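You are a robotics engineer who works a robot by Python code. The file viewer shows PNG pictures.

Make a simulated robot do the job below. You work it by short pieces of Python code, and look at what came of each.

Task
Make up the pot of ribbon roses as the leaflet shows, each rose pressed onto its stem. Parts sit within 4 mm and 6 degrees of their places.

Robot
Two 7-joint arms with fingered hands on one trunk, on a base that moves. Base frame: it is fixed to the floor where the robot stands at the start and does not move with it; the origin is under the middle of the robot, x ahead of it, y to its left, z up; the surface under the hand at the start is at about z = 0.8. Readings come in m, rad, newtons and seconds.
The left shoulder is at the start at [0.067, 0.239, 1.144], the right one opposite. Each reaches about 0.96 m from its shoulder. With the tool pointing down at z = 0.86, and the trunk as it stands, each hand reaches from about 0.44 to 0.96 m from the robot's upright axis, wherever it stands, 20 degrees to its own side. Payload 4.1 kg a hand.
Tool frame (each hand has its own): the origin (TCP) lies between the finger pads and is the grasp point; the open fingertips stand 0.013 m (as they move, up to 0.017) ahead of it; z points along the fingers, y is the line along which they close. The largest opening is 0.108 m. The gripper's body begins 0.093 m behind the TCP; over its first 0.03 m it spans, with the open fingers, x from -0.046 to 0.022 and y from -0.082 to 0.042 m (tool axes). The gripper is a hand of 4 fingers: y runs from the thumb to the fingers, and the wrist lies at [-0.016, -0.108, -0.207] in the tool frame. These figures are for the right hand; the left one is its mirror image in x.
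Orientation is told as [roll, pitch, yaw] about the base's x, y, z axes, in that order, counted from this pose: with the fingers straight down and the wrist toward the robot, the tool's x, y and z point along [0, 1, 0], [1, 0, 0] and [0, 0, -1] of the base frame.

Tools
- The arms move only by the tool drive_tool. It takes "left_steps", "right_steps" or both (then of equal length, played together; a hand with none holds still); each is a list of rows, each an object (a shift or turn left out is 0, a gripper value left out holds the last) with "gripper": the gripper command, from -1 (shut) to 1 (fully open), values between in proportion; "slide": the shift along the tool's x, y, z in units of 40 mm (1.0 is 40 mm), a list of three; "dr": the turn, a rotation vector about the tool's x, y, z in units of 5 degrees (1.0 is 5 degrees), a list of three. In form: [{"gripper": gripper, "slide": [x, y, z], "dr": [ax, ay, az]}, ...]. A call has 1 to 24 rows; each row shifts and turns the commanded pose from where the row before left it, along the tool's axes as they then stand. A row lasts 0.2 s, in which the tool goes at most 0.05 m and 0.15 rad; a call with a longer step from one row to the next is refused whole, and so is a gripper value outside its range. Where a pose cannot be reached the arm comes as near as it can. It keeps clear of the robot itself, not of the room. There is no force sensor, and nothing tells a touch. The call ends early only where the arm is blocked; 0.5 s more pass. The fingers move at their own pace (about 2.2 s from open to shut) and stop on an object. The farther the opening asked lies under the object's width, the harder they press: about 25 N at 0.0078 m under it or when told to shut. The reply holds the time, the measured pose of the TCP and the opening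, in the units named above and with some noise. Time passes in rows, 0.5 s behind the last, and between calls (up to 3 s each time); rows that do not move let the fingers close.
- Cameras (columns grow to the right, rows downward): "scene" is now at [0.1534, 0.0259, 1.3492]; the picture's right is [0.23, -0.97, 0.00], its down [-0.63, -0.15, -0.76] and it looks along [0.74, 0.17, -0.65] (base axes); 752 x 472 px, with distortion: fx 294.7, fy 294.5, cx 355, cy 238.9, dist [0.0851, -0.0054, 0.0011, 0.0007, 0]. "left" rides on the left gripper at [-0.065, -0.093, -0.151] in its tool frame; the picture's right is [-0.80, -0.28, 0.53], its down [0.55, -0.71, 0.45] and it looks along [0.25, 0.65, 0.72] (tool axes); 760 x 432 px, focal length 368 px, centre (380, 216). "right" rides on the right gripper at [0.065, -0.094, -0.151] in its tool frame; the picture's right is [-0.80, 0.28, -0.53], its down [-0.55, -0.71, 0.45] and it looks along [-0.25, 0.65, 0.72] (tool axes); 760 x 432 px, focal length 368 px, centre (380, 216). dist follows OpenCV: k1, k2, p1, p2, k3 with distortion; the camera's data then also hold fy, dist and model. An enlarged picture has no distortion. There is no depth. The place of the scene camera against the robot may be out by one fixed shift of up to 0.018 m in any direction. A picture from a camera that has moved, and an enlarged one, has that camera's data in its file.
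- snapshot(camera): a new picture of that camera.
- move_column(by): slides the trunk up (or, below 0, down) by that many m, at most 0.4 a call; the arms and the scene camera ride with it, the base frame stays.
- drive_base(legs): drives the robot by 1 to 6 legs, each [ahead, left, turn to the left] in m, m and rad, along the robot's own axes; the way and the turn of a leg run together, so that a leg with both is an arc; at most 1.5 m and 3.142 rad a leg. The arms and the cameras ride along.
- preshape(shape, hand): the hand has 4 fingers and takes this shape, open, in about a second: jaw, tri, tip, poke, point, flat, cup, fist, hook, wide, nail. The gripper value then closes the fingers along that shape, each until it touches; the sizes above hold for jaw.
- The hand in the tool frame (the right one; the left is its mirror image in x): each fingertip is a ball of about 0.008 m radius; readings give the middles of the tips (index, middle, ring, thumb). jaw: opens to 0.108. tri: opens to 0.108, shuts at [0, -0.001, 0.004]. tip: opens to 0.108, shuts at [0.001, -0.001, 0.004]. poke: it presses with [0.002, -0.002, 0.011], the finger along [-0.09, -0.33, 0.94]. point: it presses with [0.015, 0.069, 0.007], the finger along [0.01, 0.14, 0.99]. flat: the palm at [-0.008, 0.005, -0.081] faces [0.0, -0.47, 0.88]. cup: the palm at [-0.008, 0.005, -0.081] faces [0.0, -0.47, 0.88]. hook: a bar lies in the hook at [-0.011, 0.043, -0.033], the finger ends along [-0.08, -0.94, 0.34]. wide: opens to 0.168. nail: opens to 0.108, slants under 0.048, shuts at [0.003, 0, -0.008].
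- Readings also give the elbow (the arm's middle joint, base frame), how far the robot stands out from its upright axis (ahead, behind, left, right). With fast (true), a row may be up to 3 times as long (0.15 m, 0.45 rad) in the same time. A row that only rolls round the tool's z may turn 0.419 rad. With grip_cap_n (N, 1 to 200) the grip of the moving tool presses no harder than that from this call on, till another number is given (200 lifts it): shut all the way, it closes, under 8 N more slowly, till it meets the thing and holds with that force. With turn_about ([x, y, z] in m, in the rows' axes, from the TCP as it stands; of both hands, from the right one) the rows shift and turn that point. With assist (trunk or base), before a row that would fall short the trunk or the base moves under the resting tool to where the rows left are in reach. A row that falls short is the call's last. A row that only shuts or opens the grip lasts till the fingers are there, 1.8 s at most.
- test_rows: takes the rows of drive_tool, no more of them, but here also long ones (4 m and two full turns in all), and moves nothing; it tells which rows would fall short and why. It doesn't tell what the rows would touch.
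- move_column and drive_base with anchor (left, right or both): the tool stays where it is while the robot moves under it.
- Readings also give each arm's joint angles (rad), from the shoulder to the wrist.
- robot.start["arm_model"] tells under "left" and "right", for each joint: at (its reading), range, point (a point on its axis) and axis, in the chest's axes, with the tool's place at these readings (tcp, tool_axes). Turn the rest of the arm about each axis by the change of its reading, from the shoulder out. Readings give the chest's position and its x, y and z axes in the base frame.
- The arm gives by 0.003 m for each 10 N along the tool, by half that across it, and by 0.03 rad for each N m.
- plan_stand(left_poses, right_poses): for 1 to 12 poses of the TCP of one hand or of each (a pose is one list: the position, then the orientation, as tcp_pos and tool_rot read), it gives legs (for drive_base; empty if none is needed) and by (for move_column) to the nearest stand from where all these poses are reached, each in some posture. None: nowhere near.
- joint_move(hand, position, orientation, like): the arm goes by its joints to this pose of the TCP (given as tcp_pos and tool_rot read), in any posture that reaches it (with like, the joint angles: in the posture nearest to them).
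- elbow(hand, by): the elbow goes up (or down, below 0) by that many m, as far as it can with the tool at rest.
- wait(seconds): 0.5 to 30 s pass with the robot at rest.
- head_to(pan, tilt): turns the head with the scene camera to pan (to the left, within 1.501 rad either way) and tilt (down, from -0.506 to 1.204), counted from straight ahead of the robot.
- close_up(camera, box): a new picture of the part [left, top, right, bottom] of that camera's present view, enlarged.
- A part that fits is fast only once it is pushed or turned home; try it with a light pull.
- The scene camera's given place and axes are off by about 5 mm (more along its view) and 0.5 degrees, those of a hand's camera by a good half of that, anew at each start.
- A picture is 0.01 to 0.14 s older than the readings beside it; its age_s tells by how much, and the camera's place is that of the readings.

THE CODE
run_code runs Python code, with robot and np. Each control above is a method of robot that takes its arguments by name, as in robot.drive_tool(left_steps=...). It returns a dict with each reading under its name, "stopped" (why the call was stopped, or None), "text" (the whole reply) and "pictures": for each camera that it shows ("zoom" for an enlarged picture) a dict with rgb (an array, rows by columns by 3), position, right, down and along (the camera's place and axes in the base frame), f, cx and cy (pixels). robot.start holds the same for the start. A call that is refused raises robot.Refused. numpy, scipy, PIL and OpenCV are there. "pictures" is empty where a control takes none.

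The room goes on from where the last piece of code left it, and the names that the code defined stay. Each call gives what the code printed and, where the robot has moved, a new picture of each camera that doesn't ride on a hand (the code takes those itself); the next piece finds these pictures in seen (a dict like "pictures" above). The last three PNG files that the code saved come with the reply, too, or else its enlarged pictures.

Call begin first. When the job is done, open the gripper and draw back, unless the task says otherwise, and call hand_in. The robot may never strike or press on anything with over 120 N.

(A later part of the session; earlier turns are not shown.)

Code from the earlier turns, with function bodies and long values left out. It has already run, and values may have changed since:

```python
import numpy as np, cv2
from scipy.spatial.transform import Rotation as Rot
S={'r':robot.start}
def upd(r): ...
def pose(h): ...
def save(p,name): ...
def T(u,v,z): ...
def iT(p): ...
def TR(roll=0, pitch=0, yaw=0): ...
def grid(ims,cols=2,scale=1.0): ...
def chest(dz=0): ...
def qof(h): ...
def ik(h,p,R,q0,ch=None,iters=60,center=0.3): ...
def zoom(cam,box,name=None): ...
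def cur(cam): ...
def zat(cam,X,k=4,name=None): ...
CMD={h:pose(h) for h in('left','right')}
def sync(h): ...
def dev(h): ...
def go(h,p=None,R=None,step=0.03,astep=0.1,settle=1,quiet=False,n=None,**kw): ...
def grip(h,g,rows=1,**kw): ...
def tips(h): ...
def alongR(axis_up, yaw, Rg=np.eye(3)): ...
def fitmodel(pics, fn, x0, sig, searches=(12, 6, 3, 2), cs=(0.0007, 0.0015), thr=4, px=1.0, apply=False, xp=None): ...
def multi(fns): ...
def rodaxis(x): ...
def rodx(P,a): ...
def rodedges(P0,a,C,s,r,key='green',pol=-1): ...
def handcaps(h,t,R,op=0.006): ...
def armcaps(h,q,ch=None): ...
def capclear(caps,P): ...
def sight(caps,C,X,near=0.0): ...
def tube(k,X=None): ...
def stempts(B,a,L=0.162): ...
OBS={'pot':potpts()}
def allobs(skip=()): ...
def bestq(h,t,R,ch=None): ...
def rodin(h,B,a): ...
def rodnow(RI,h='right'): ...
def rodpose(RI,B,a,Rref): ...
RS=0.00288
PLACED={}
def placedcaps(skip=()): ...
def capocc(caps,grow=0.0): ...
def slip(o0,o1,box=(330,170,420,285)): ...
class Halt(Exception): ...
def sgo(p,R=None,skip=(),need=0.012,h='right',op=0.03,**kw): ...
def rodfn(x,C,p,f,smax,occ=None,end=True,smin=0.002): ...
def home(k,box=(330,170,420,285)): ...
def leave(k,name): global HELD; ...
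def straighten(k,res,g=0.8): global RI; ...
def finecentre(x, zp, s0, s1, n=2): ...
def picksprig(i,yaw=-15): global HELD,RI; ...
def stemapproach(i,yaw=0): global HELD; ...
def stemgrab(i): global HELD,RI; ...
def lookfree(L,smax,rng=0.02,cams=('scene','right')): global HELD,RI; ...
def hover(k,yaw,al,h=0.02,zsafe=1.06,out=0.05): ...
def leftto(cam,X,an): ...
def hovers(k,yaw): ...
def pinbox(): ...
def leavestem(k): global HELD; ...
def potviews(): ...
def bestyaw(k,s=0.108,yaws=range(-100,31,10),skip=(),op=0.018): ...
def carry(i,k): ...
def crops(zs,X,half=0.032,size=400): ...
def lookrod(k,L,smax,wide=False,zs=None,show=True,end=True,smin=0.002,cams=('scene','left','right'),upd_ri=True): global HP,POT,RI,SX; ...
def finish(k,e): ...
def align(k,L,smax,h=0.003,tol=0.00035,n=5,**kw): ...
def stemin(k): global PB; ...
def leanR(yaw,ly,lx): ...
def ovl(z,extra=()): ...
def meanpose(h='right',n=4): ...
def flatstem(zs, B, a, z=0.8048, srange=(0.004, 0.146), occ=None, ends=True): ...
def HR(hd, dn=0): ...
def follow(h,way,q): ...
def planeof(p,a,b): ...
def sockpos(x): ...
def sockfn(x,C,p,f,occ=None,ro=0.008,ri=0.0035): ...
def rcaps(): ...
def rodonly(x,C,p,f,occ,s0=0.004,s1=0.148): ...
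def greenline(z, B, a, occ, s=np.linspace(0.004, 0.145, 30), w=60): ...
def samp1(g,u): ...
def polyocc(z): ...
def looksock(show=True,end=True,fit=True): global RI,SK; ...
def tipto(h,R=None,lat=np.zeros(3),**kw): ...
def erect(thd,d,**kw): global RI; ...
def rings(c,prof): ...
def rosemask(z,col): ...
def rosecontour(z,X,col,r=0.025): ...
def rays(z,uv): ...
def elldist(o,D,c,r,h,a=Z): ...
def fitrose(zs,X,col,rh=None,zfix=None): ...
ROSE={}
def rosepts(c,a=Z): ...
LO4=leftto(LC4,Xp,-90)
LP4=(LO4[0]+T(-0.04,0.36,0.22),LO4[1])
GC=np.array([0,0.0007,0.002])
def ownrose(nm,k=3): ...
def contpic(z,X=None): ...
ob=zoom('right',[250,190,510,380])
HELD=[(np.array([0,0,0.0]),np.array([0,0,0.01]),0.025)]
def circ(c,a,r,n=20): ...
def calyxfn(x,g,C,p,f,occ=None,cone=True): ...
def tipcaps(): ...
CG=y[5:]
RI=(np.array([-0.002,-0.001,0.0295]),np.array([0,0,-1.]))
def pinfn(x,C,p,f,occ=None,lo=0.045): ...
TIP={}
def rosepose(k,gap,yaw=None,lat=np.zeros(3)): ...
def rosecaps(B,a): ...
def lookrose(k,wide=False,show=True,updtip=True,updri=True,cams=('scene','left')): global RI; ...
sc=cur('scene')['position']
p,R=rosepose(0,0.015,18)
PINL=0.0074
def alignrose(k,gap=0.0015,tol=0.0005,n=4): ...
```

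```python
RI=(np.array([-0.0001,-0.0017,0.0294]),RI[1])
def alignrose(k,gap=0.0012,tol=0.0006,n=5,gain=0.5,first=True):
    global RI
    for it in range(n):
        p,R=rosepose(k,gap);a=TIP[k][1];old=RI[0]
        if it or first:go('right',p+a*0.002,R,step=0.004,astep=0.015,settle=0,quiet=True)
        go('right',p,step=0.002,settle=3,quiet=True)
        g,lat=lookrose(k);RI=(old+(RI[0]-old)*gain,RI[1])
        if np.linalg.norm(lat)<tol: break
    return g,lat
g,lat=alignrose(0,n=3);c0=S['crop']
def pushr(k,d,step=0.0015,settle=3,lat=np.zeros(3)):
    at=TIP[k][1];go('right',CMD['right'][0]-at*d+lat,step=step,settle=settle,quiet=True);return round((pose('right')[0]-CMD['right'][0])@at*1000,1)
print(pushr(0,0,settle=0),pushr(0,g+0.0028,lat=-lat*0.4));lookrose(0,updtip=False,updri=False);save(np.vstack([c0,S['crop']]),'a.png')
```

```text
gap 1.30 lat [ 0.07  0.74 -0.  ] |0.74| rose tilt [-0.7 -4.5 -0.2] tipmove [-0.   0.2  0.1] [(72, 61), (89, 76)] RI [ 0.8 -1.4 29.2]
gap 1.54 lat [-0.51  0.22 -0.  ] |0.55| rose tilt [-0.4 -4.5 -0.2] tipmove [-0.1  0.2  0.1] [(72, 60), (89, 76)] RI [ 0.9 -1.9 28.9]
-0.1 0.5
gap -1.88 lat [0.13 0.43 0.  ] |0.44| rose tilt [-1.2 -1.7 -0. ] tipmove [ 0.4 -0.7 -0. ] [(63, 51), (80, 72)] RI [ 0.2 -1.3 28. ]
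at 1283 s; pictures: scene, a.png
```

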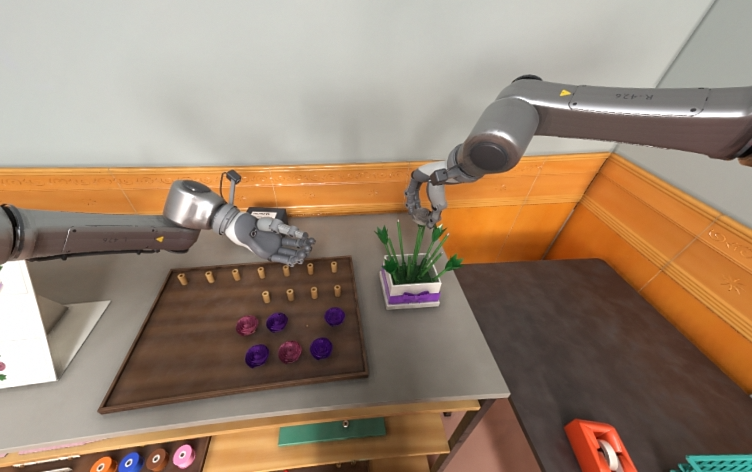

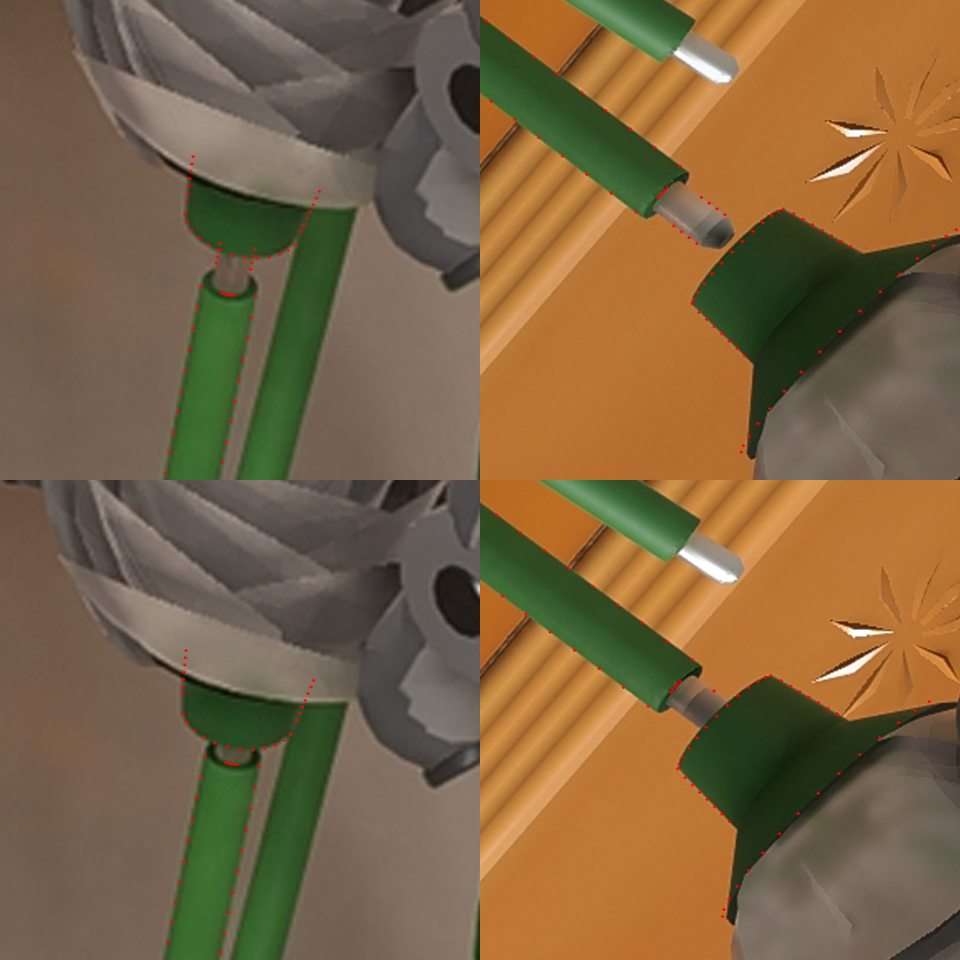

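```python
OB=[250,190,510,380];RB=(300,150,440,290);o0=zoom('right',OB);cr=[]
for i in range(3):
    dv=pushr(0,0.0025);print('dv',dv,slip(o0,zoom('right',OB),RB),S['r']['right_opening']);g,lat=lookrose(0,updtip=False,updri=False);cr.append(S['crop'])
    if dv>3 or g<-0.0072: break
save(cv2.resize(np.vstack(cr),None,fx=0.75,fy=0.75),'a.png')
```

```text
dv 2.3 (1, 1, 0.85) 0.04
gap -4.44 lat [-0.24  0.11 -0.  ] |0.27| rose tilt [0.1 0.4 0. ] tipmove [-0.  -0.5 -0.1] [(57, 43), (80, 64)] RI [ 0.3 -2.1 28.1]
dv 0.6 (2, 0, 0.84) 0.04
gap -6.94 lat [-0.21  0.16 -0.  ] |0.26| rose tilt [ 1.4  1.1 -0. ] tipmove [-0.  -0.4 -0. ] [(56, 42), (73, 58)] RI [ 0.5 -2.  28. ]
dv 2.1 (7, -1, 0.83) 0.0389
gap -7.10 lat [ 0.02 -0.22 -0.  ] |0.22| rose tilt [ 0.1  1.  -0. ] tipmove [ 0.1 -0.9 -0. ] [(54, 40), (69, 55)] RI [-0.4 -1.9 25.7]
at 1287 s; pictures: scene, a.png
```

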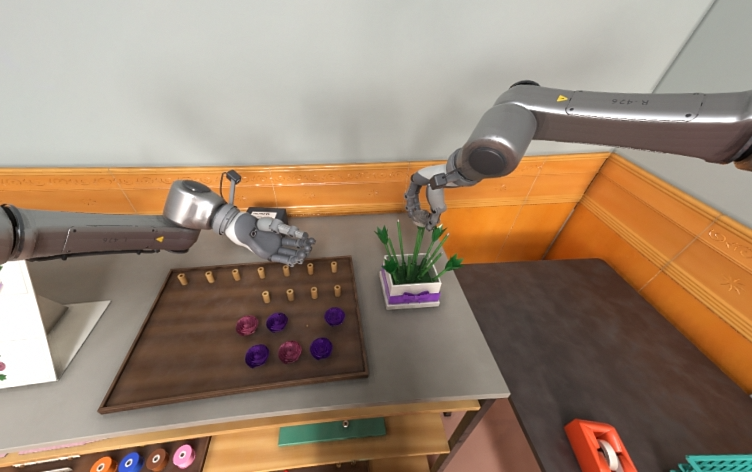

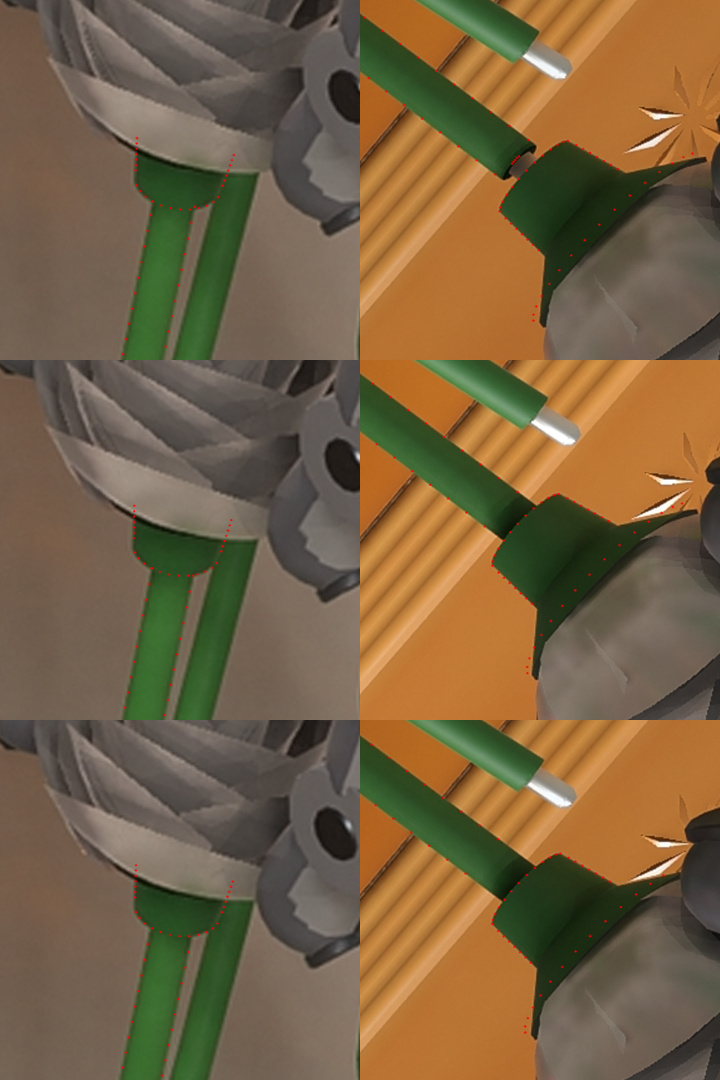

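```python
print(pushr(0,-0.0025));lookrose(0,updtip=False,updri=True);c0=S['crop']
print(pushr(0,-0.004));z=zat('left',TIP[0][0],6);z2=zat('scene',TIP[0][0],6)
save(np.vstack([c0,crops([z2,z],TIP[0][0]+TIP[0][1]*0.002,half=0.026,size=480)]),'a.png')
```

```text
1.3
gap -7.06 lat [ 0.35 -0.34 -0.  ] |0.49| rose tilt [0.5 1.1 0. ] tipmove [ 0.3 -0.8 -0. ] [(55, 40), (72, 37)] RI [-0.6 -1.4 28.1]
1.2
at 1290 s; pictures: scene, a.png
```

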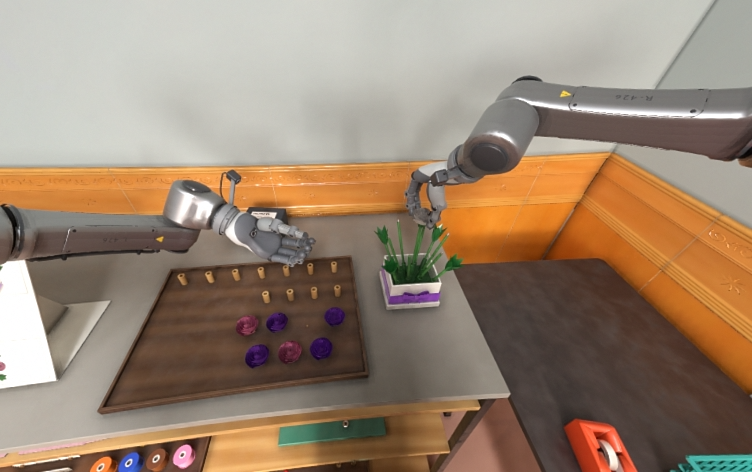

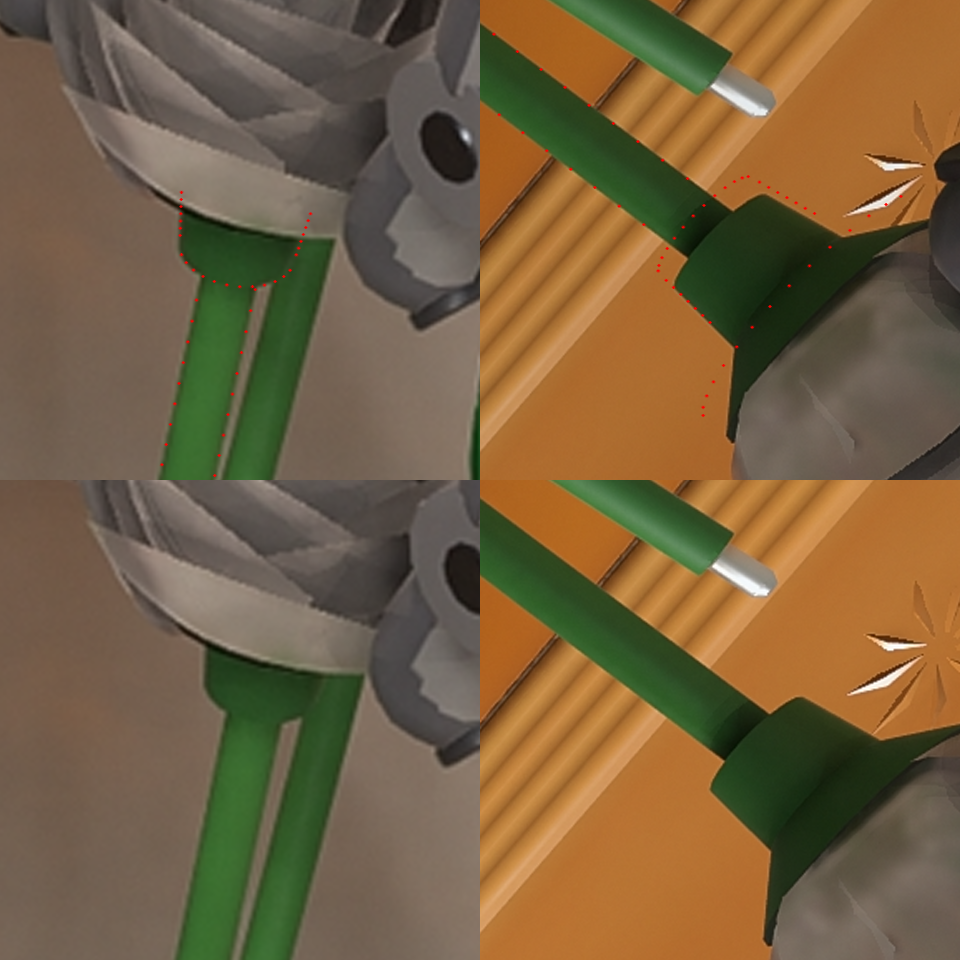

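```python
print(pushr(0,0.0065,step=0.002));g,lat=lookrose(0,updtip=False,updri=False,show=False)
def leaverose(k,g=0.05):
    global HELD
    Sx,a=TIP[k]
    grip('right',g,rows=3);HELD=[];print('open',S['r']['right_opening'])
    go('right',CMD['right'][0]+a*0.04,step=0.008,settle=0)
    c=Sx+a*0.0285;OBS['R%d'%k]=rosepts(c,a);PLACED['R%d'%k]=rosecaps(Sx,a)
    sgo(CMD['right'][0]+[0,0,0.05],need=0.002,op=0.06)
leaverose(0)
save(grid([zat('scene',T(0.647,-0.29,0.98),4)['rgb'],zat('left',T(0.647,-0.29,0.98),2.2)['rgb']],2,0.8),'b.png')
```

```text
1.8
gap -7.65 lat [ 0.12 -0.26 -0.  ] |0.29| rose tilt [-0.   0.8  0. ] tipmove [-0.1 -1.  -0. ] [(54, 39), (71, 39)] RI [-0.5 -2.1 26.2]
open 0.0559
dev right [-2.5 -1.3  1.9] [-1.  1. -0.]
at 1297 s; pictures: scene, b.png
```

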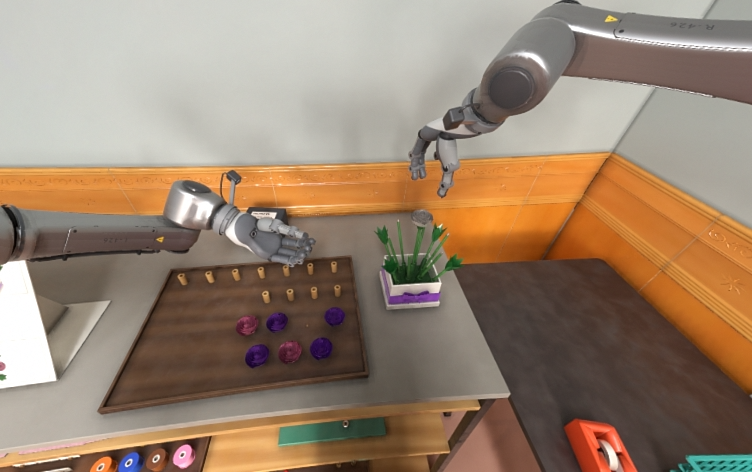

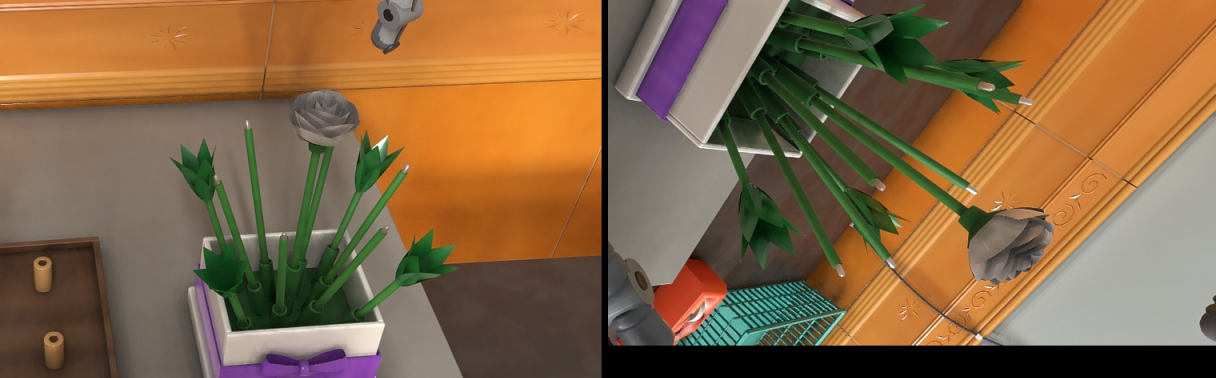

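```python
def tricaps(t,R,op=0.045):
    e=op/2;C=[]
    for x in(0.0095,-0.0095):
        C+=[((x,0.007+e,0.005),(x,0.019+0.9*e,-0.014),0.009),((x,0.019+0.9*e,-0.014),(x,0.036+0.6*e,-0.037),0.010),((x,0.036+0.6*e,-0.037),(x,0.035,-0.085),0.012)]
    H=handcaps('right',t,R,op);return H[:5]+H[8:]+[(t+R@np.array(a),t+R@np.array(b),r) for a,b,r in C]
def ellhit(C,P,c,a,r=0.0245,h=0.0165):
    Sx=np.eye(3)/r+np.outer(a,a)*(1/h-1/r);o=Sx@(C-c);Q=(P-c)@Sx.T;d=Q-o;t=np.clip(-(d@o)/(d*d).sum(1),0,1);return np.linalg.norm(o+d*t[:,None],axis=1)<1
DONE=[0]
def visib(k,C,caps,done,gap=0.002):
    Sx,a=TIP[k];B=Sx+a*(PINL+gap);m=np.cross(a,B-C);m/=np.linalg.norm(m);n=np.cross(m,a);n*=np.sign(n@(C-B))
    t=np.radians(np.linspace(-80,80,7));P1=np.vstack([B+0.006*(np.outer(np.cos(t),n)+np.outer(np.sin(t),m))]+[B+a*s+sg*0.0063*m for s in(0.001,0.003) for sg in(1,-1)])
    P2=np.vstack([Sx-a*s+sg*RS*m for s in(0.001,0.006,0.012,0.025) for sg in(1,-1)]);P=np.vstack([P1,P2])
    oc=capocc(caps+[c for kk,v in PLACED.items() if kk[0]!='R' and kk!='S%d'%k for c in v]+[(TIP[j][0],TIP[j][0]+TIP[j][1]*0.012,0.007) for j in done],0.001)(C,P)|ellhit(C,P,B+a*0.027,a)
    for j in done: oc|=ellhit(C,P,TIP[j][0]+TIP[j][1]*0.027,TIP[j][1],0.027,0.0175)
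    return 1-oc[:11].mean(),1-oc[11:].mean()
c0,C0=chest();sc=cur('scene')['position'];ORDER=[3,2,5,6,4,1]
def doneobs(k,done): return np.vstack([allobs(['S%d'%k])]+[rosepts(TIP[j][0]+TIP[j][1]*0.0285,TIP[j][1]) for j in done])
for i,k in enumerate(ORDER):
    done=[0]+ORDER[:i];O=doneobs(k,done)
    for dz in(0,-0.15,-0.28):
        ch=(c0+[0,0,dz],C0);o=[]
        for yaw in range(-80,31,10):
            p,R=rosepose(k,-0.007,yaw);q,e,m=ik('right',p,R,[1.6-dz*2,1.1,-1.5,1.6,-1.9,1.2,-1.7-yaw/57],ch,iters=25)
            if e>0.002 or q[5]<0.35 or m<0.25: continue
            caps=tricaps(p,R,0.055)+armcaps('right',q,ch);v=visib(k,sc+[0,0,dz],caps,done)
            o.append((min(v)+0.1*m,yaw,round(float(m),2),round(capclear(caps,O)*1000),round(float(v[0]),1),round(float(v[1]),1)))
        print(k,dz,[x[1:] for x in sorted(o,reverse=True)[:4]])
```

```text
3 0 [(-20, 0.81, 11, 0.0, 0.1), (-30, 0.76, 11, 0.0, 0.1), (-40, 0.67, 12, 0.0, 0.1), (-10, 0.61, 15, 0.0, 0.1)]
3 -0.15 [(-20, 0.66, 11, 0.0, 0.8), (-30, 0.59, 11, 0.0, 0.8), (-10, 0.53, 15, 0.0, 0.8), (-40, 0.52, 12, 0.0, 0.8)]
3 -0.28 [(-20, 0.48, 11, 0.5, 1.0), (-30, 0.43, 11, 0.5, 1.0), (-10, 0.41, 15, 0.5, 1.0), (-40, 0.36, 12, 0.5, 1.0)]
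2 0 [(-40, 0.5, 19, 1.0, 1.0), (-50, 0.43, 13, 1.0, 1.0), (-60, 0.36, 8, 1.0, 1.0), (-70, 0.28, 6, 1.0, 1.0)]
2 -0.15 [(-40, 0.4, 19, 1.0, 1.0), (-50, 0.33, 13, 1.0, 1.0), (-60, 0.26, 8, 1.0, 1.0), (-30, 0.46, 24, 0.8, 1.0)]
2 -0.28 [(-10, 0.44, 22, 1.0, 1.0), (-20, 0.4, 29, 1.0, 1.0), (-30, 0.34, 24, 1.0, 1.0), (0, 0.31, 16, 1.0, 1.0)]
5 0 [(-80, 0.53, 20, 0.3, 1.0), (-70, 0.51, 21, 0.3, 1.0), (30, 0.45, 4, 0.3, 1.0), (20, 0.38, 4, 0.3, 1.0)]
5 -0.15 [(-70, 0.48, 21, 0.8, 1.0), (-80, 0.45, 20, 0.8, 1.0), (20, 0.43, 4, 0.8, 1.0), (10, 0.39, 3, 0.8, 1.0)]
5 -0.28 [(10, 0.55, 3, 1.0, 1.0), (0, 0.53, 8, 1.0, 1.0), (20, 0.38, 4, 1.0, 1.0), (-70, 0.38, 21, 1.0, 1.0)]
6 0 [(-30, 0.45, 3, 0.0, 0.0), (-40, 0.44, 1, 0.0, 0.0), (-50, 0.42, 2, 0.0, 0.0), (-60, 0.41, 5, 0.0, 0.2)]
6 -0.15 [(-40, 0.44, 1, 0.1, 1.0), (30, 0.43, 17, 0.1, 1.0), (-50, 0.41, 2, 0.1, 1.0), (20, 0.39, 14, 0.1, 1.0)]
6 -0.28 [(20, 0.58, 14, 1.0, 1.0), (10, 0.55, 12, 1.0, 1.0), (30, 0.38, 17, 1.0, 1.0), (-50, 0.36, 2, 1.0, 1.0)]
4 0 [(-10, 0.79, 11, 0.8, 0.1), (-30, 0.79, 10, 0.2, 0.1), (-20, 0.78, 9, 0.5, 0.1), (-60, 0.74, 17, 0.6, 0.1)]
4 -0.15 [(-30, 0.84, 10, 0.0, 0.0), (-20, 0.83, 9, 0.1, 0.0), (-10, 0.79, 11, 0.1, 0.0), (-40, 0.76, 10, 0.0, 0.0)]
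4 -0.28 [(-20, 0.77, 9, 0.0, 0.0), (-30, 0.68, 10, 0.0, 0.0), (-10, 0.68, 11, 0.0, 0.0), (-40, 0.59, 10, 0.0, 0.0)]
1 0 [(-30, 0.49, 6, 0.6, 1.0), (30, 0.48, 11, 0.6, 1.0), (-40, 0.44, 5, 0.6, 1.0), (-50, 0.4, 6, 0.6, 1.0)]
1 -0.15 [(-30, 0.46, 6, 1.0, 1.0), (-40, 0.41, 5, 1.0, 1.0), (-50, 0.36, 6, 1.0, 1.0), (-60, 0.31, 7, 1.0, 1.0)]
1 -0.28 [(-40, 0.35, 5, 1.0, 1.0), (-50, 0.3, 6, 1.0, 1.0), (20, 0.32, 11, 0.9, 1.0), (-30, 0.4, 6, 0.7, 1.0)]
at 1297 s; pictures: none, as the robot has not moved
```

```python
upd(robot.head_to(pan=0.8,tilt=0.6))
zat('scene',T(0.58,0.62,0.95),2.0,'a.png');
```

```text
at 1298 s; pictures: scene, a.png
```

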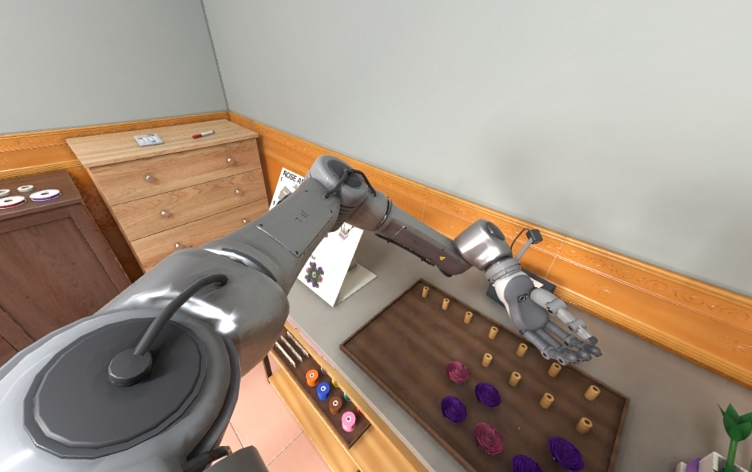

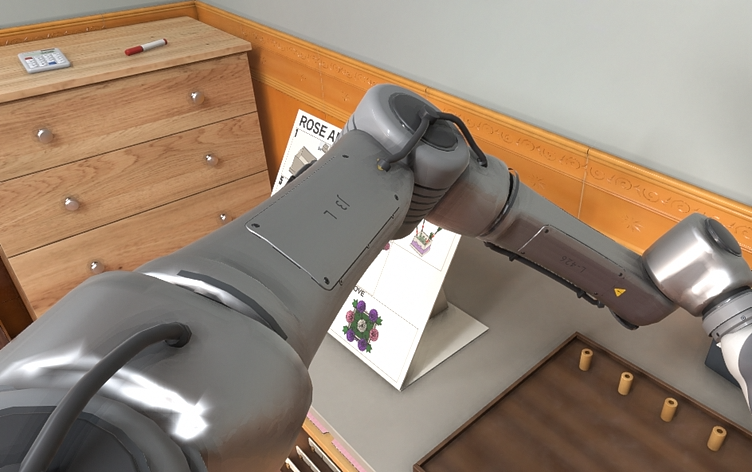

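```python
sgo(LO4[0]+T(-0.01,0.1,0.15),h='left',need=0.03,settle=0);sgo(*LP4,h='left',need=0.03,settle=2)
zat('scene',T(0.58,0.60,0.94),3.2,'a.png');zat('scene',T(0.52,0.52,0.86),6,'b.png');
```

```text
dev left [ 2.2 -1.9 -1.4] [ 1.  4. -1.]
at 1303 s; pictures: scene, a.png, b.png
```

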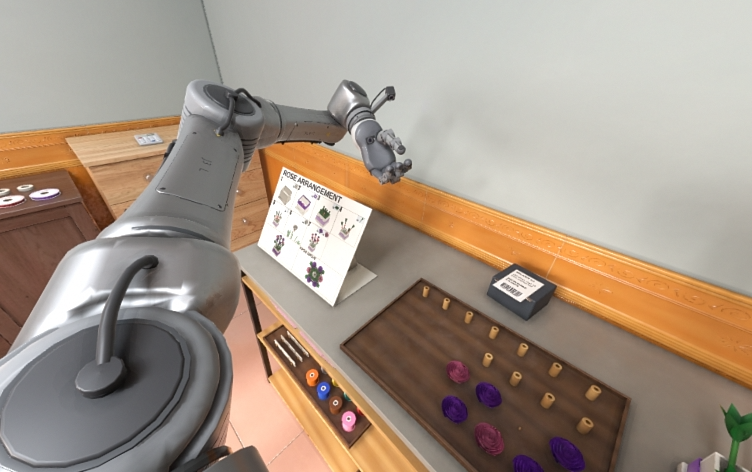

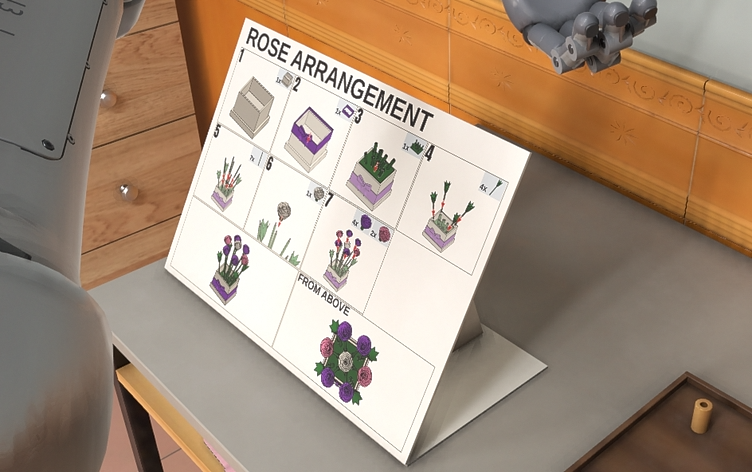

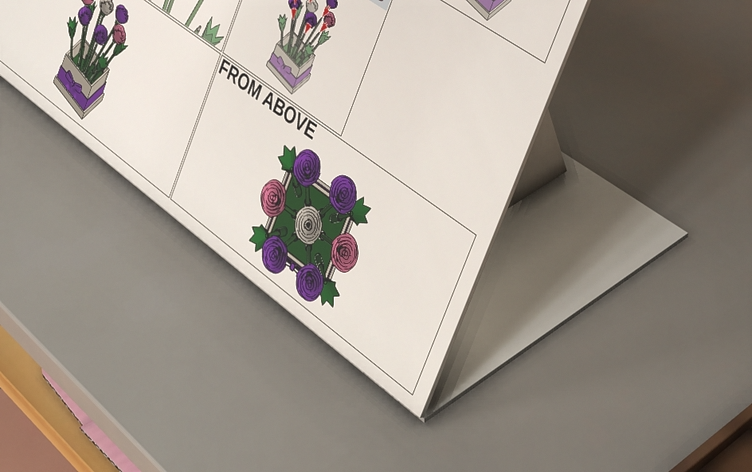

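```python
upd(robot.head_to(pan=-0.15,tilt=0.5))
c0,C0=chest();sc=cur('scene')['position'];ORDER=[3,4,2,5,6,1];DZ=-0.26;ch=(c0+[0,0,DZ],C0);print(c0,iT(sc))
LCS=[]
for cam in[T(0.78,0.05,1.05),T(0.72,0.08,1.05),T(0.65,0.08,1.05),T(0.58,0.08,1.05),T(0.72,0.08,1.10)]:
    pl,Rl=leftto(cam,T(0.647,-0.2925,1.0),-100);q,e,m=ik('left',pl,Rl,[1.7,0.9,-1.8,1.4,0,1.1,-2.2],ch)
    caps=handcaps('left',pl,Rl,0.02)+armcaps('left',q,ch);print(iT(cam),iT(pl).round(2),round(m,2),round(e,4),q.round(1),round(capclear(caps,allobs())*1000),round(min(min(a[2],b[2])-r for a,b,r in caps),3));LCS.append((cam,pl,Rl))
for i,k in enumerate(ORDER):
    done=[0]+ORDER[:i];O=doneobs(k,done);o=[]
    for yaw in range(-70,31,10):
        p,R=rosepose(k,-0.007,yaw);q,e,m=ik('right',p,R,[2.1,1.1,-1.5,1.6,-1.9,1.2,-1.7-yaw/57],ch,iters=25)
        if e>0.002 or q[5]<0.35 or m<0.25: continue
        cl=capclear(tricaps(p,R,0.055)+armcaps('right',q,ch),O);p,R=rosepose(k,0.002,yaw);caps=tricaps(p,R,0.042)+armcaps('right',q,ch);v=visib(k,sc+[0,0,DZ],caps,done)
        o.append((min(v)+0.1*m+min(cl,0.012)*10,yaw,round(float(m),2),round(cl*1000),round(float(v[0]),1),round(float(v[1]),1),[round(float(min(visib(k,c[0],caps,done))),1) for c in LCS]))
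    print(k);[print('   ',x[1:]) for x in sorted(o,reverse=True)[:4]]
```

```text
[ 0.0214 -0.0853  1.24  ] [ 0.1614 -0.1033  1.4567]
[0.78 0.05 1.05] [ 0.63 -0.07  1.02] 0.46 0.0 [ 1.6  0.8 -1.6  1.1  0.   1.6 -1.7] 96 0.928
[0.72 0.08 1.05] [ 0.6  -0.06  1.01] 0.83 0.0 [ 1.5  1.  -1.6  1.5 -0.   1.2 -1.8] 82 0.915
[0.65 0.08 1.05] [ 0.56 -0.08  1.  ] 0.73 0.0 [ 1.4  1.1 -1.5  1.8 -0.1  0.8 -1.9] 61 0.904
[0.58 0.08 1.05] [ 0.52 -0.09  0.98] 0.48 0.0 [ 1.3  1.2 -1.4  2.  -0.3  0.4 -1.8] 54 0.895
[0.72 0.08 1.1 ] [ 0.6  -0.05  1.04] 0.76 0.0 [ 1.6  1.  -1.6  1.4 -0.1  1.2 -1.7] 115 0.959
3
    (-20, 0.51, 11, 0.5, 1.0, [1.0, 0.0, 1.0, 1.0, 0.5])
    (-10, 0.43, 15, 0.5, 1.0, [1.0, 0.0, 1.0, 1.0, 0.5])
    (-40, 0.39, 12, 0.5, 1.0, [1.0, 0.0, 1.0, 1.0, 0.5])
    (-30, 0.45, 11, 0.5, 1.0, [1.0, 0.0, 1.0, 1.0, 0.5])
4
    (-20, 0.8, 16, 1.0, 0.9, [1.0, 1.0, 0.0, 1.0, 0.8])
    (-30, 0.71, 21, 1.0, 0.9, [1.0, 1.0, 0.0, 1.0, 0.8])
    (-40, 0.62, 23, 1.0, 0.9, [1.0, 1.0, 0.0, 1.0, 0.8])
    (-10, 0.69, 11, 1.0, 0.9, [1.0, 1.0, 0.0, 1.0, 0.8])
2
    (-10, 0.47, 22, 1.0, 1.0, [0.9, 0.8, 0.9, 1.0, 1.0])
    (-20, 0.42, 29, 1.0, 1.0, [0.9, 0.8, 0.9, 1.0, 1.0])
    (-30, 0.36, 24, 1.0, 1.0, [0.9, 0.8, 0.9, 1.0, 1.0])
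    (0, 0.33, 16, 1.0, 1.0, [0.9, 0.8, 0.9, 1.0, 1.0])
5
    (-70, 0.4, 10, 1.0, 1.0, [0.8, 1.0, 1.0, 0.0, 1.0])
    (0, 0.5, 7, 1.0, 1.0, [0.8, 1.0, 1.0, 0.0, 1.0])
    (10, 0.52, 3, 1.0, 1.0, [0.8, 1.0, 1.0, 0.0, 1.0])
    (20, 0.41, 4, 1.0, 1.0, [0.8, 1.0, 1.0, 0.0, 1.0])
6
    (20, 0.54, 14, 0.6, 1.0, [1.0, 1.0, 0.9, 0.8, 1.0])
    (30, 0.41, 17, 0.6, 1.0, [1.0, 1.0, 0.9, 0.8, 1.0])
    (-70, 0.31, 6, 0.6, 1.0, [1.0, 1.0, 0.9, 0.8, 1.0])
    (-60, 0.34, 5, 0.6, 1.0, [1.0, 1.0, 0.9, 0.8, 1.0])
1
    (20, 0.35, 11, 1.0, 1.0, [0.8, 1.0, 1.0, 1.0, 1.0])
    (-30, 0.41, 6, 1.0, 1.0, [1.0, 1.0, 1.0, 1.0, 1.0])
    (-60, 0.26, 7, 1.0, 1.0, [1.0, 1.0, 1.0, 0.8, 1.0])
    (-50, 0.31, 6, 1.0, 1.0, [1.0, 1.0, 1.0, 1.0, 1.0])
at 1305 s; pictures: scene
```

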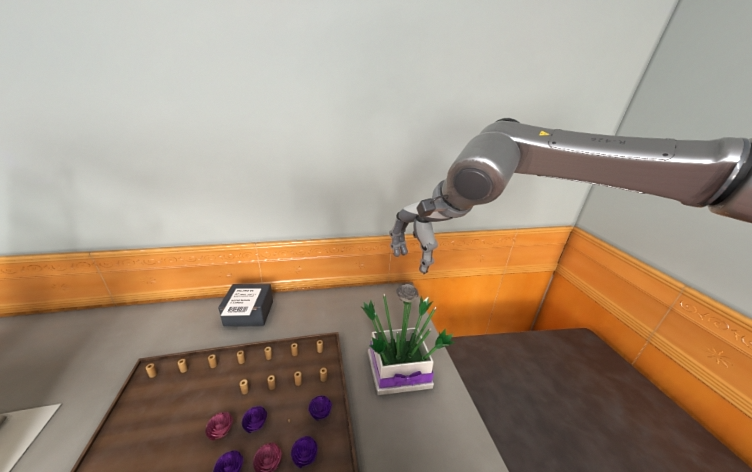

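```python
Rz=lambda d:Rot.from_euler('z',d,degrees=True).as_matrix()
P=np.array([iT(p) for p in OBS['leaflet']]);print(P.min(0),P.max(0))
RPs=[]
for t,R in[(T(0.553,0.105,0.84),TR(0,0,-15)),(T(0.553,0.105,1.05),TR(0,0,-15)),(T(0.478,0.071,0.84),TR(0,0,-15)),(T(0.556,-0.092,0.84),TR(0,0,-15)),(T(0.6,-0.15,1.11),TR(0,0,-15)),(rosepose(3,0.07,-15)),(rosepose(2,0.07,-15)),(rosepose(1,0.07,-30)),(rosepose(5,0.07,0)),(rosepose(6,0.07,20)),rosepose(4,0.07,-25)]:
    q,e,m=ik('right',t,R,[2.0,0.8,-1.5,1.6,-1.9,1.2,-1.5],ch);caps=tricaps(t,R,0.06)+armcaps('right',q,ch);print(iT(t).round(2),round(m,2),round(e,4),q.round(1),round(capclear(armcaps('right',q,ch),allobs())*1000))
    RPs.append(np.vstack([[a+(b-a)*s for s in np.linspace(0,1,4)] for a,b,r in caps]))
RPs=np.vstack(RPs[:5]);Rl=LCS[1][2]
for t,yw in[(T(0.45,0.30,1.15),0),(T(0.48,0.32,1.17),20),(T(0.50,0.34,1.18),35),(T(0.40,0.32,1.15),20),(T(0.55,0.33,1.18),20)]:
    q,e,m=ik('left',t,Rz(yw)@Rl,[1.7,1.3,-1.8,1.4,0,1.4,-1.8],ch);caps=handcaps('left',t,Rz(yw)@Rl,0.02)+armcaps('left',q,ch)
    print(iT(t),yw,round(m,2),round(e,4),q.round(1),round(capclear(caps,allobs())*1000),round(capclear(caps,RPs)*1000))
```

```text
[0.494 0.453 0.8  ] [0.637 0.9   1.075]
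[0.55 0.1  0.84] 0.58 0.0 [ 2.1  0.2 -1.7  1.3 -1.6  1.4 -1.3] 106
[0.55 0.1  1.05] 0.5 0.0 [ 2.4  0.3 -1.7  1.1 -1.3  1.5 -1.7] 290
[0.48 0.07 0.84] 0.65 0.0 [ 2.2  0.2 -1.7  1.6 -1.6  1.4 -1.1] 118
[ 0.56 -0.09  0.84] 0.68 0.0 [ 2.   0.7 -1.7  1.8 -1.8  1.3 -1.3] 104
[ 0.6  -0.15  1.11] 0.52 0.0 [ 2.3  0.9 -1.7  1.4 -1.4  1.5 -1.9] 227
[ 0.74 -0.34  1.09] 0.3 0.0 [ 2.   0.9 -1.7  0.6 -1.2  1.6 -2.7] 175
[ 0.74 -0.24  1.09] 0.35 0.0 [ 2.1  0.6 -1.8  0.6 -1.3  1.7 -2.7] 175
[ 0.65 -0.19  1.09] 0.38 0.0 [ 2.4  0.7 -1.9  1.2 -1.5  1.6 -1.9] 198
[ 0.56 -0.34  1.09] 0.58 0.0 [ 1.9  1.6 -1.3  1.9 -1.6  1.2 -2.2] 210
[ 0.56 -0.24  1.09] 0.58 0.0 [ 2.1  1.3 -1.4  1.9 -1.6  1.3 -2.4] 200
[ 0.65 -0.39  1.09] 0.63 0.0 [ 2.   1.4 -1.5  1.4 -1.4  1.4 -2.2] 188
[0.45 0.3  1.15] 0 0.06 0.0 [ 1.5  1.7 -1.5  1.4 -0.   1.9 -1.8] 103 105
[0.48 0.32 1.17] 20 0.32 0.0 [ 1.5  1.8 -1.5  1.4  0.   1.7 -1.7] 131 116
[0.5  0.34 1.18] 35 0.54 0.0 [ 1.5  1.9 -1.5  1.5  0.   1.5 -1.6] 131 134
[0.4  0.32 1.15] 20 0.34 0.0 [ 1.5  2.  -1.6  1.6  0.   1.7 -1.8] 183 138
[0.55 0.33 1.18] 20 0.22 0.0 [ 1.6  1.6 -1.5  1.1  0.   1.8 -1.7] 73 143
at 1305 s; pictures: none, as the robot has not moved
```

```python
LP5=(T(0.50,0.34,1.19),Rz(35)@LCS[1][2])
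sgo(*LP5,h='left',need=0.03,settle=0)
sgo(T(0.56,-0.10,1.13),TR(0,0,-10),op=0.06,settle=0);sgo(T(0.556,-0.092,1.02),op=0.06)
r=upd(robot.move_column(by=-0.26,anchor='both'));print(r['stopped'],r['text'][:200],r['chest position'],dev('right'),dev('left'));upd(robot.wait(seconds=0.5));sync('right');sync('left')
upd(robot.head_to(pan=-0.6,tilt=0.45));print(qof('right'),qof('left'),iT(cur('scene')['position']))
save(zat('scene',T(0.647,-0.29,0.99),4.5),'a.png')
```

```text
None time: 1315.3
left_tcp_pos: [0.4192, 0.4356, 1.1898]
left_tool_rot: [-2.831, 1.191, -0.851]
left_opening: 0.0111
left_shape: jaw
left_fingertips: [[-0.0077, 0.0145, 0.005], [0.01, 0.0133, 0.0045], [0.0 [0.0195, -0.0843, 0.9794] (array([-1.6658, -0.7951,  0.9   ]), array([ 1.7957, -1.3325, -0.4661])) (array([ 0.7957, -1.3561, -0.2   ]), array([3.5816, 2.7773, 1.3796]))
[ 1.976  0.782 -1.211  1.679 -1.705  1.707 -1.676] [ 1.658  1.908 -1.604  1.464 -0.003  1.47  -1.567] [ 0.1421 -0.1493  1.2019]
at 1317 s; pictures: scene, a.png
```

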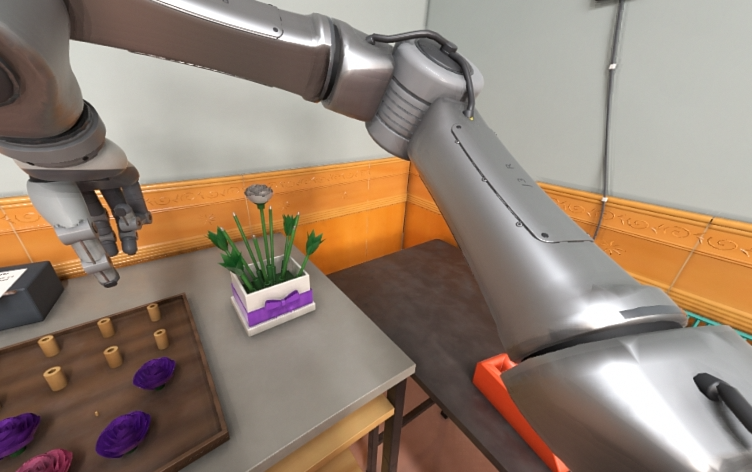

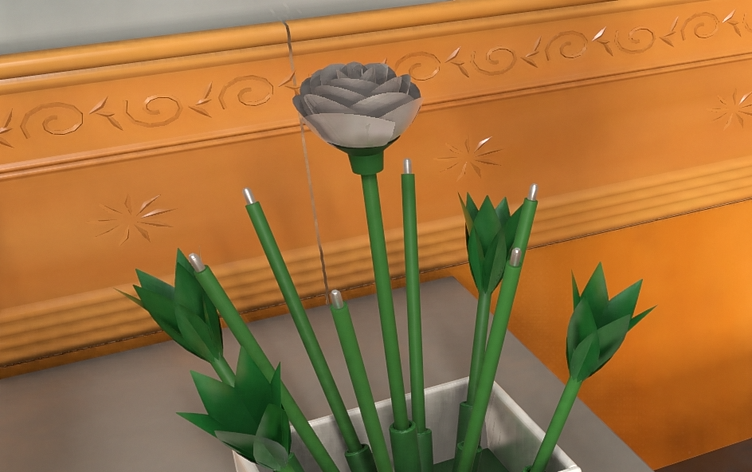

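```python
def pickrose(nm,yaw=-10):
    global HELD,RI,ob
    col,c=ROSE[nm];Rg=TR(0,0,yaw);HELD=[]
    if abs(S['r']['right_opening']-0.062)>0.003: grip('right',0.15)
    if CMD['right'][0][2]>1.05: sgo(np.r_[c[:2],1.08],Rg,op=0.065,settle=0)
    sgo(np.r_[c[:2],0.91],Rg,op=0.065,settle=3,quiet=True)
    X,rel,off,z,e=ownrose(nm)
    if np.linalg.norm(X-c)>0.006 or e[0]>1: save(contpic(z,[X]),'a.png');raise Halt('rose not where expected %s %s'%(iT(X-c),e))
    go('right',X-Rg@GC-off+[0,0,0.03],step=0.015,settle=3,quiet=True)
    X,rel,off,z2,e=ownrose(nm);print(iT(X).round(4),(rel*1000).round(1),e)
    if np.linalg.norm(rel[:2]-GC[:2])>0.004: raise Halt('off')
    sgo(CMD['right'][0]+Rg@(rel-GC),skip=[nm],need=0.001,op=0.063,step=0.008,settle=3,quiet=True)
    X,rel,off,z3,e=ownrose(nm);print((rel*1000).round(1),e)
    if abs(rel[1]-GC[1])>0.0012 or abs(rel[0])>0.002:
        if np.linalg.norm(rel[:2]-GC[:2])>0.005: save(contpic(z3,[X]),'a.png');raise Halt('off')
        go('right',CMD['right'][0]+Rg@((rel-GC)*[0.8,0.8,0]),step=0.002,settle=3,quiet=True);X,rel,off,z3,e=ownrose(nm);print((rel*1000).round(1),e)
    grip('right',-0.05,rows=2,grip_cap_n=6);oa=zoom('right',OB)
    r=grip('right',-1,rows=4,grip_cap_n=6);ob=zoom('right',OB);print(r['right_opening'],tips('right')[[0,1,3]].round(1).tolist(),slip(oa,ob,RB))
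    go('right',CMD['right'][0]+[0,0,0.03],step=0.006,settle=1,quiet=True);oc_=zoom('right',OB);print(slip(ob,oc_,RB),S['r']['right_opening'])
    save(grid([contpic(z3,[X]),oa['rgb'],ob['rgb'],oc_['rgb']],2,0.6),'b.png')
    if not 0.035<S['r']['right_opening']<0.046: raise Halt('grip?')
    del OBS[nm];HELD=[(np.array([0,0,0.0]),np.array([0,0,0.01]),0.025)];RI=(np.array([0,0,0.0305]),np.array([0,0,-1.]))
pickrose('P1')
```

```text
[ 0.5557 -0.0918  0.837 ] [ 0.3  0.2 32.4] [0.46]
[0.1 1.  2.8] [0.83]
0.0396 [[10.0, 26.2, 4.5], [-10.1, 27.3, 4.9], [-2.1, -30.5, 2.9]] (3, 3, 0.83)
(0, 0, 0.78) 0.0399
at 1327 s; pictures: scene, b.png
```

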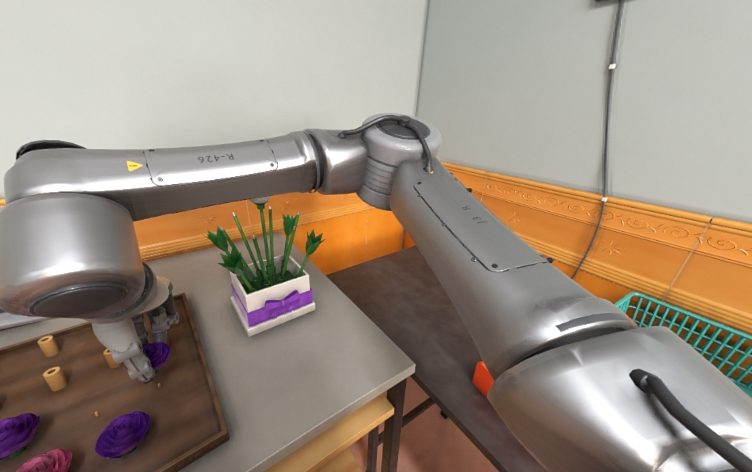

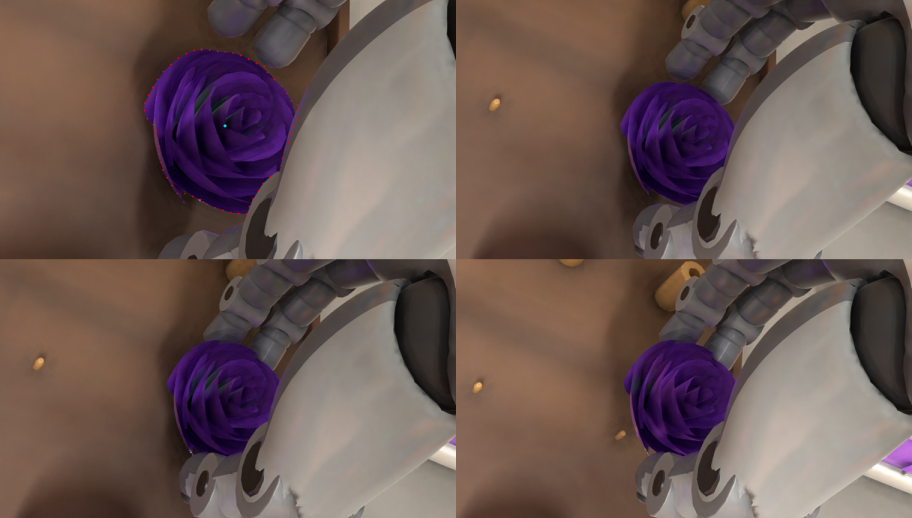

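```python
def carryrose(k,yaw,ci):
    p,R=rosepose(k,0.014,yaw);a=TIP[k][1];p2=p+a*0.06
    sgo(np.r_[CMD['right'][0][:2],1.115],op=0.045,step=0.03,settle=0,quiet=True)
    sgo(np.r_[p2[:2],1.115],R,op=0.045,step=0.025,astep=0.08,settle=0,quiet=True)
    sgo(p2,op=0.045,need=0.006,step=0.02,settle=0,quiet=True);sgo(p,op=0.045,need=0.001,step=0.015,settle=2,quiet=True);print(qof('right'))
    cam,pl,Rl=LCS[ci]
    sgo(T(0.58,0.15,1.12),Rl,h='left',need=0.03,settle=0,quiet=True);sgo(pl,h='left',need=0.03,settle=3,quiet=True)
    return lookrose(k,True)
carryrose(3,-20,0)
```

```text
[ 1.801  0.944 -1.227  0.885 -1.58   1.691 -2.449]
gap 12.50 lat [ 3.09 -0.21 -0.97] |3.25| rose tilt [-2.3 -3.3 -0. ] tipmove [0.1 0.3 0.2] [(71, 61), (92, 78)] RI [ 1.2  2.9 31.8]
at 1341 s; pictures: scene, a.png
```

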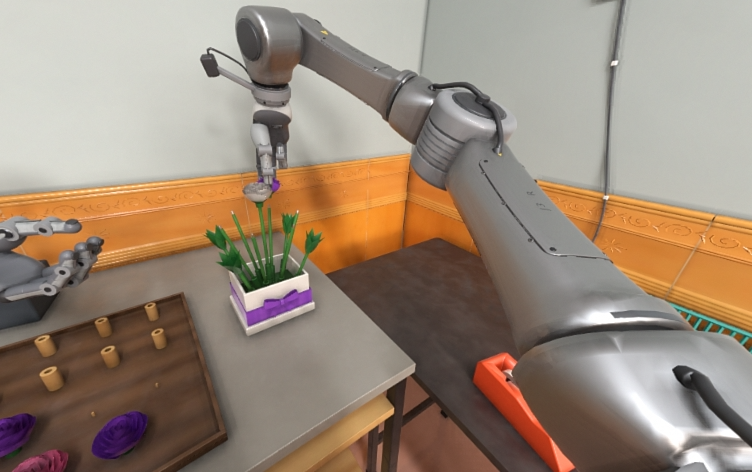

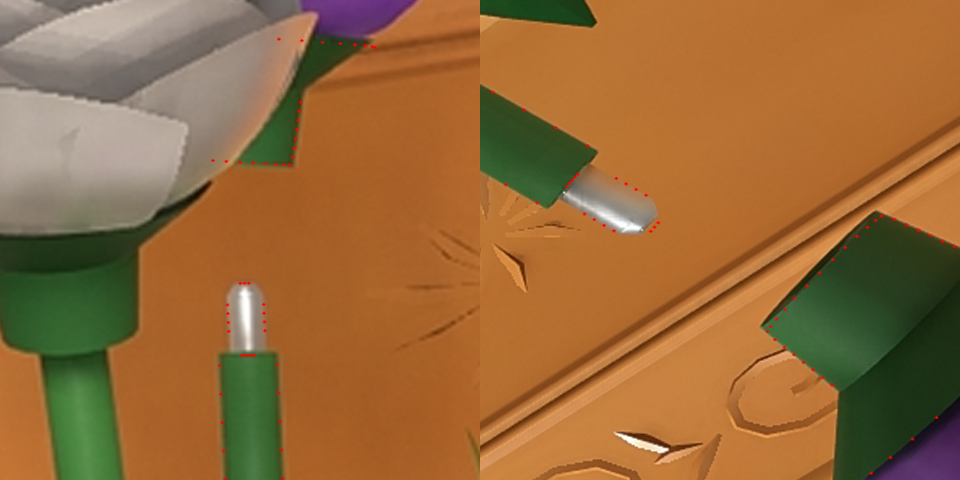

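```python
go('right',*rosepose(3,0.004),step=0.004,settle=3,quiet=True);lookrose(3);lookrose(3);
```

```text
gap 4.44 lat [-0.48 -0.88 -0.01] |1.00| rose tilt [-1.2  0.6  0.4] tipmove [-0.4 -0.5  0. ] [(83, 72), (92, 63)] RI [-0.5  2.6 31.3]
gap 3.99 lat [-0.5  -0.52  0.06] |0.72| rose tilt [-1.1 -3.1 -0.3] tipmove [0.3 0.4 0.3] [(83, 65), (92, 73)] RI [ 0.4  2.4 31.4]
at 1344 s; pictures: scene, a.png
```

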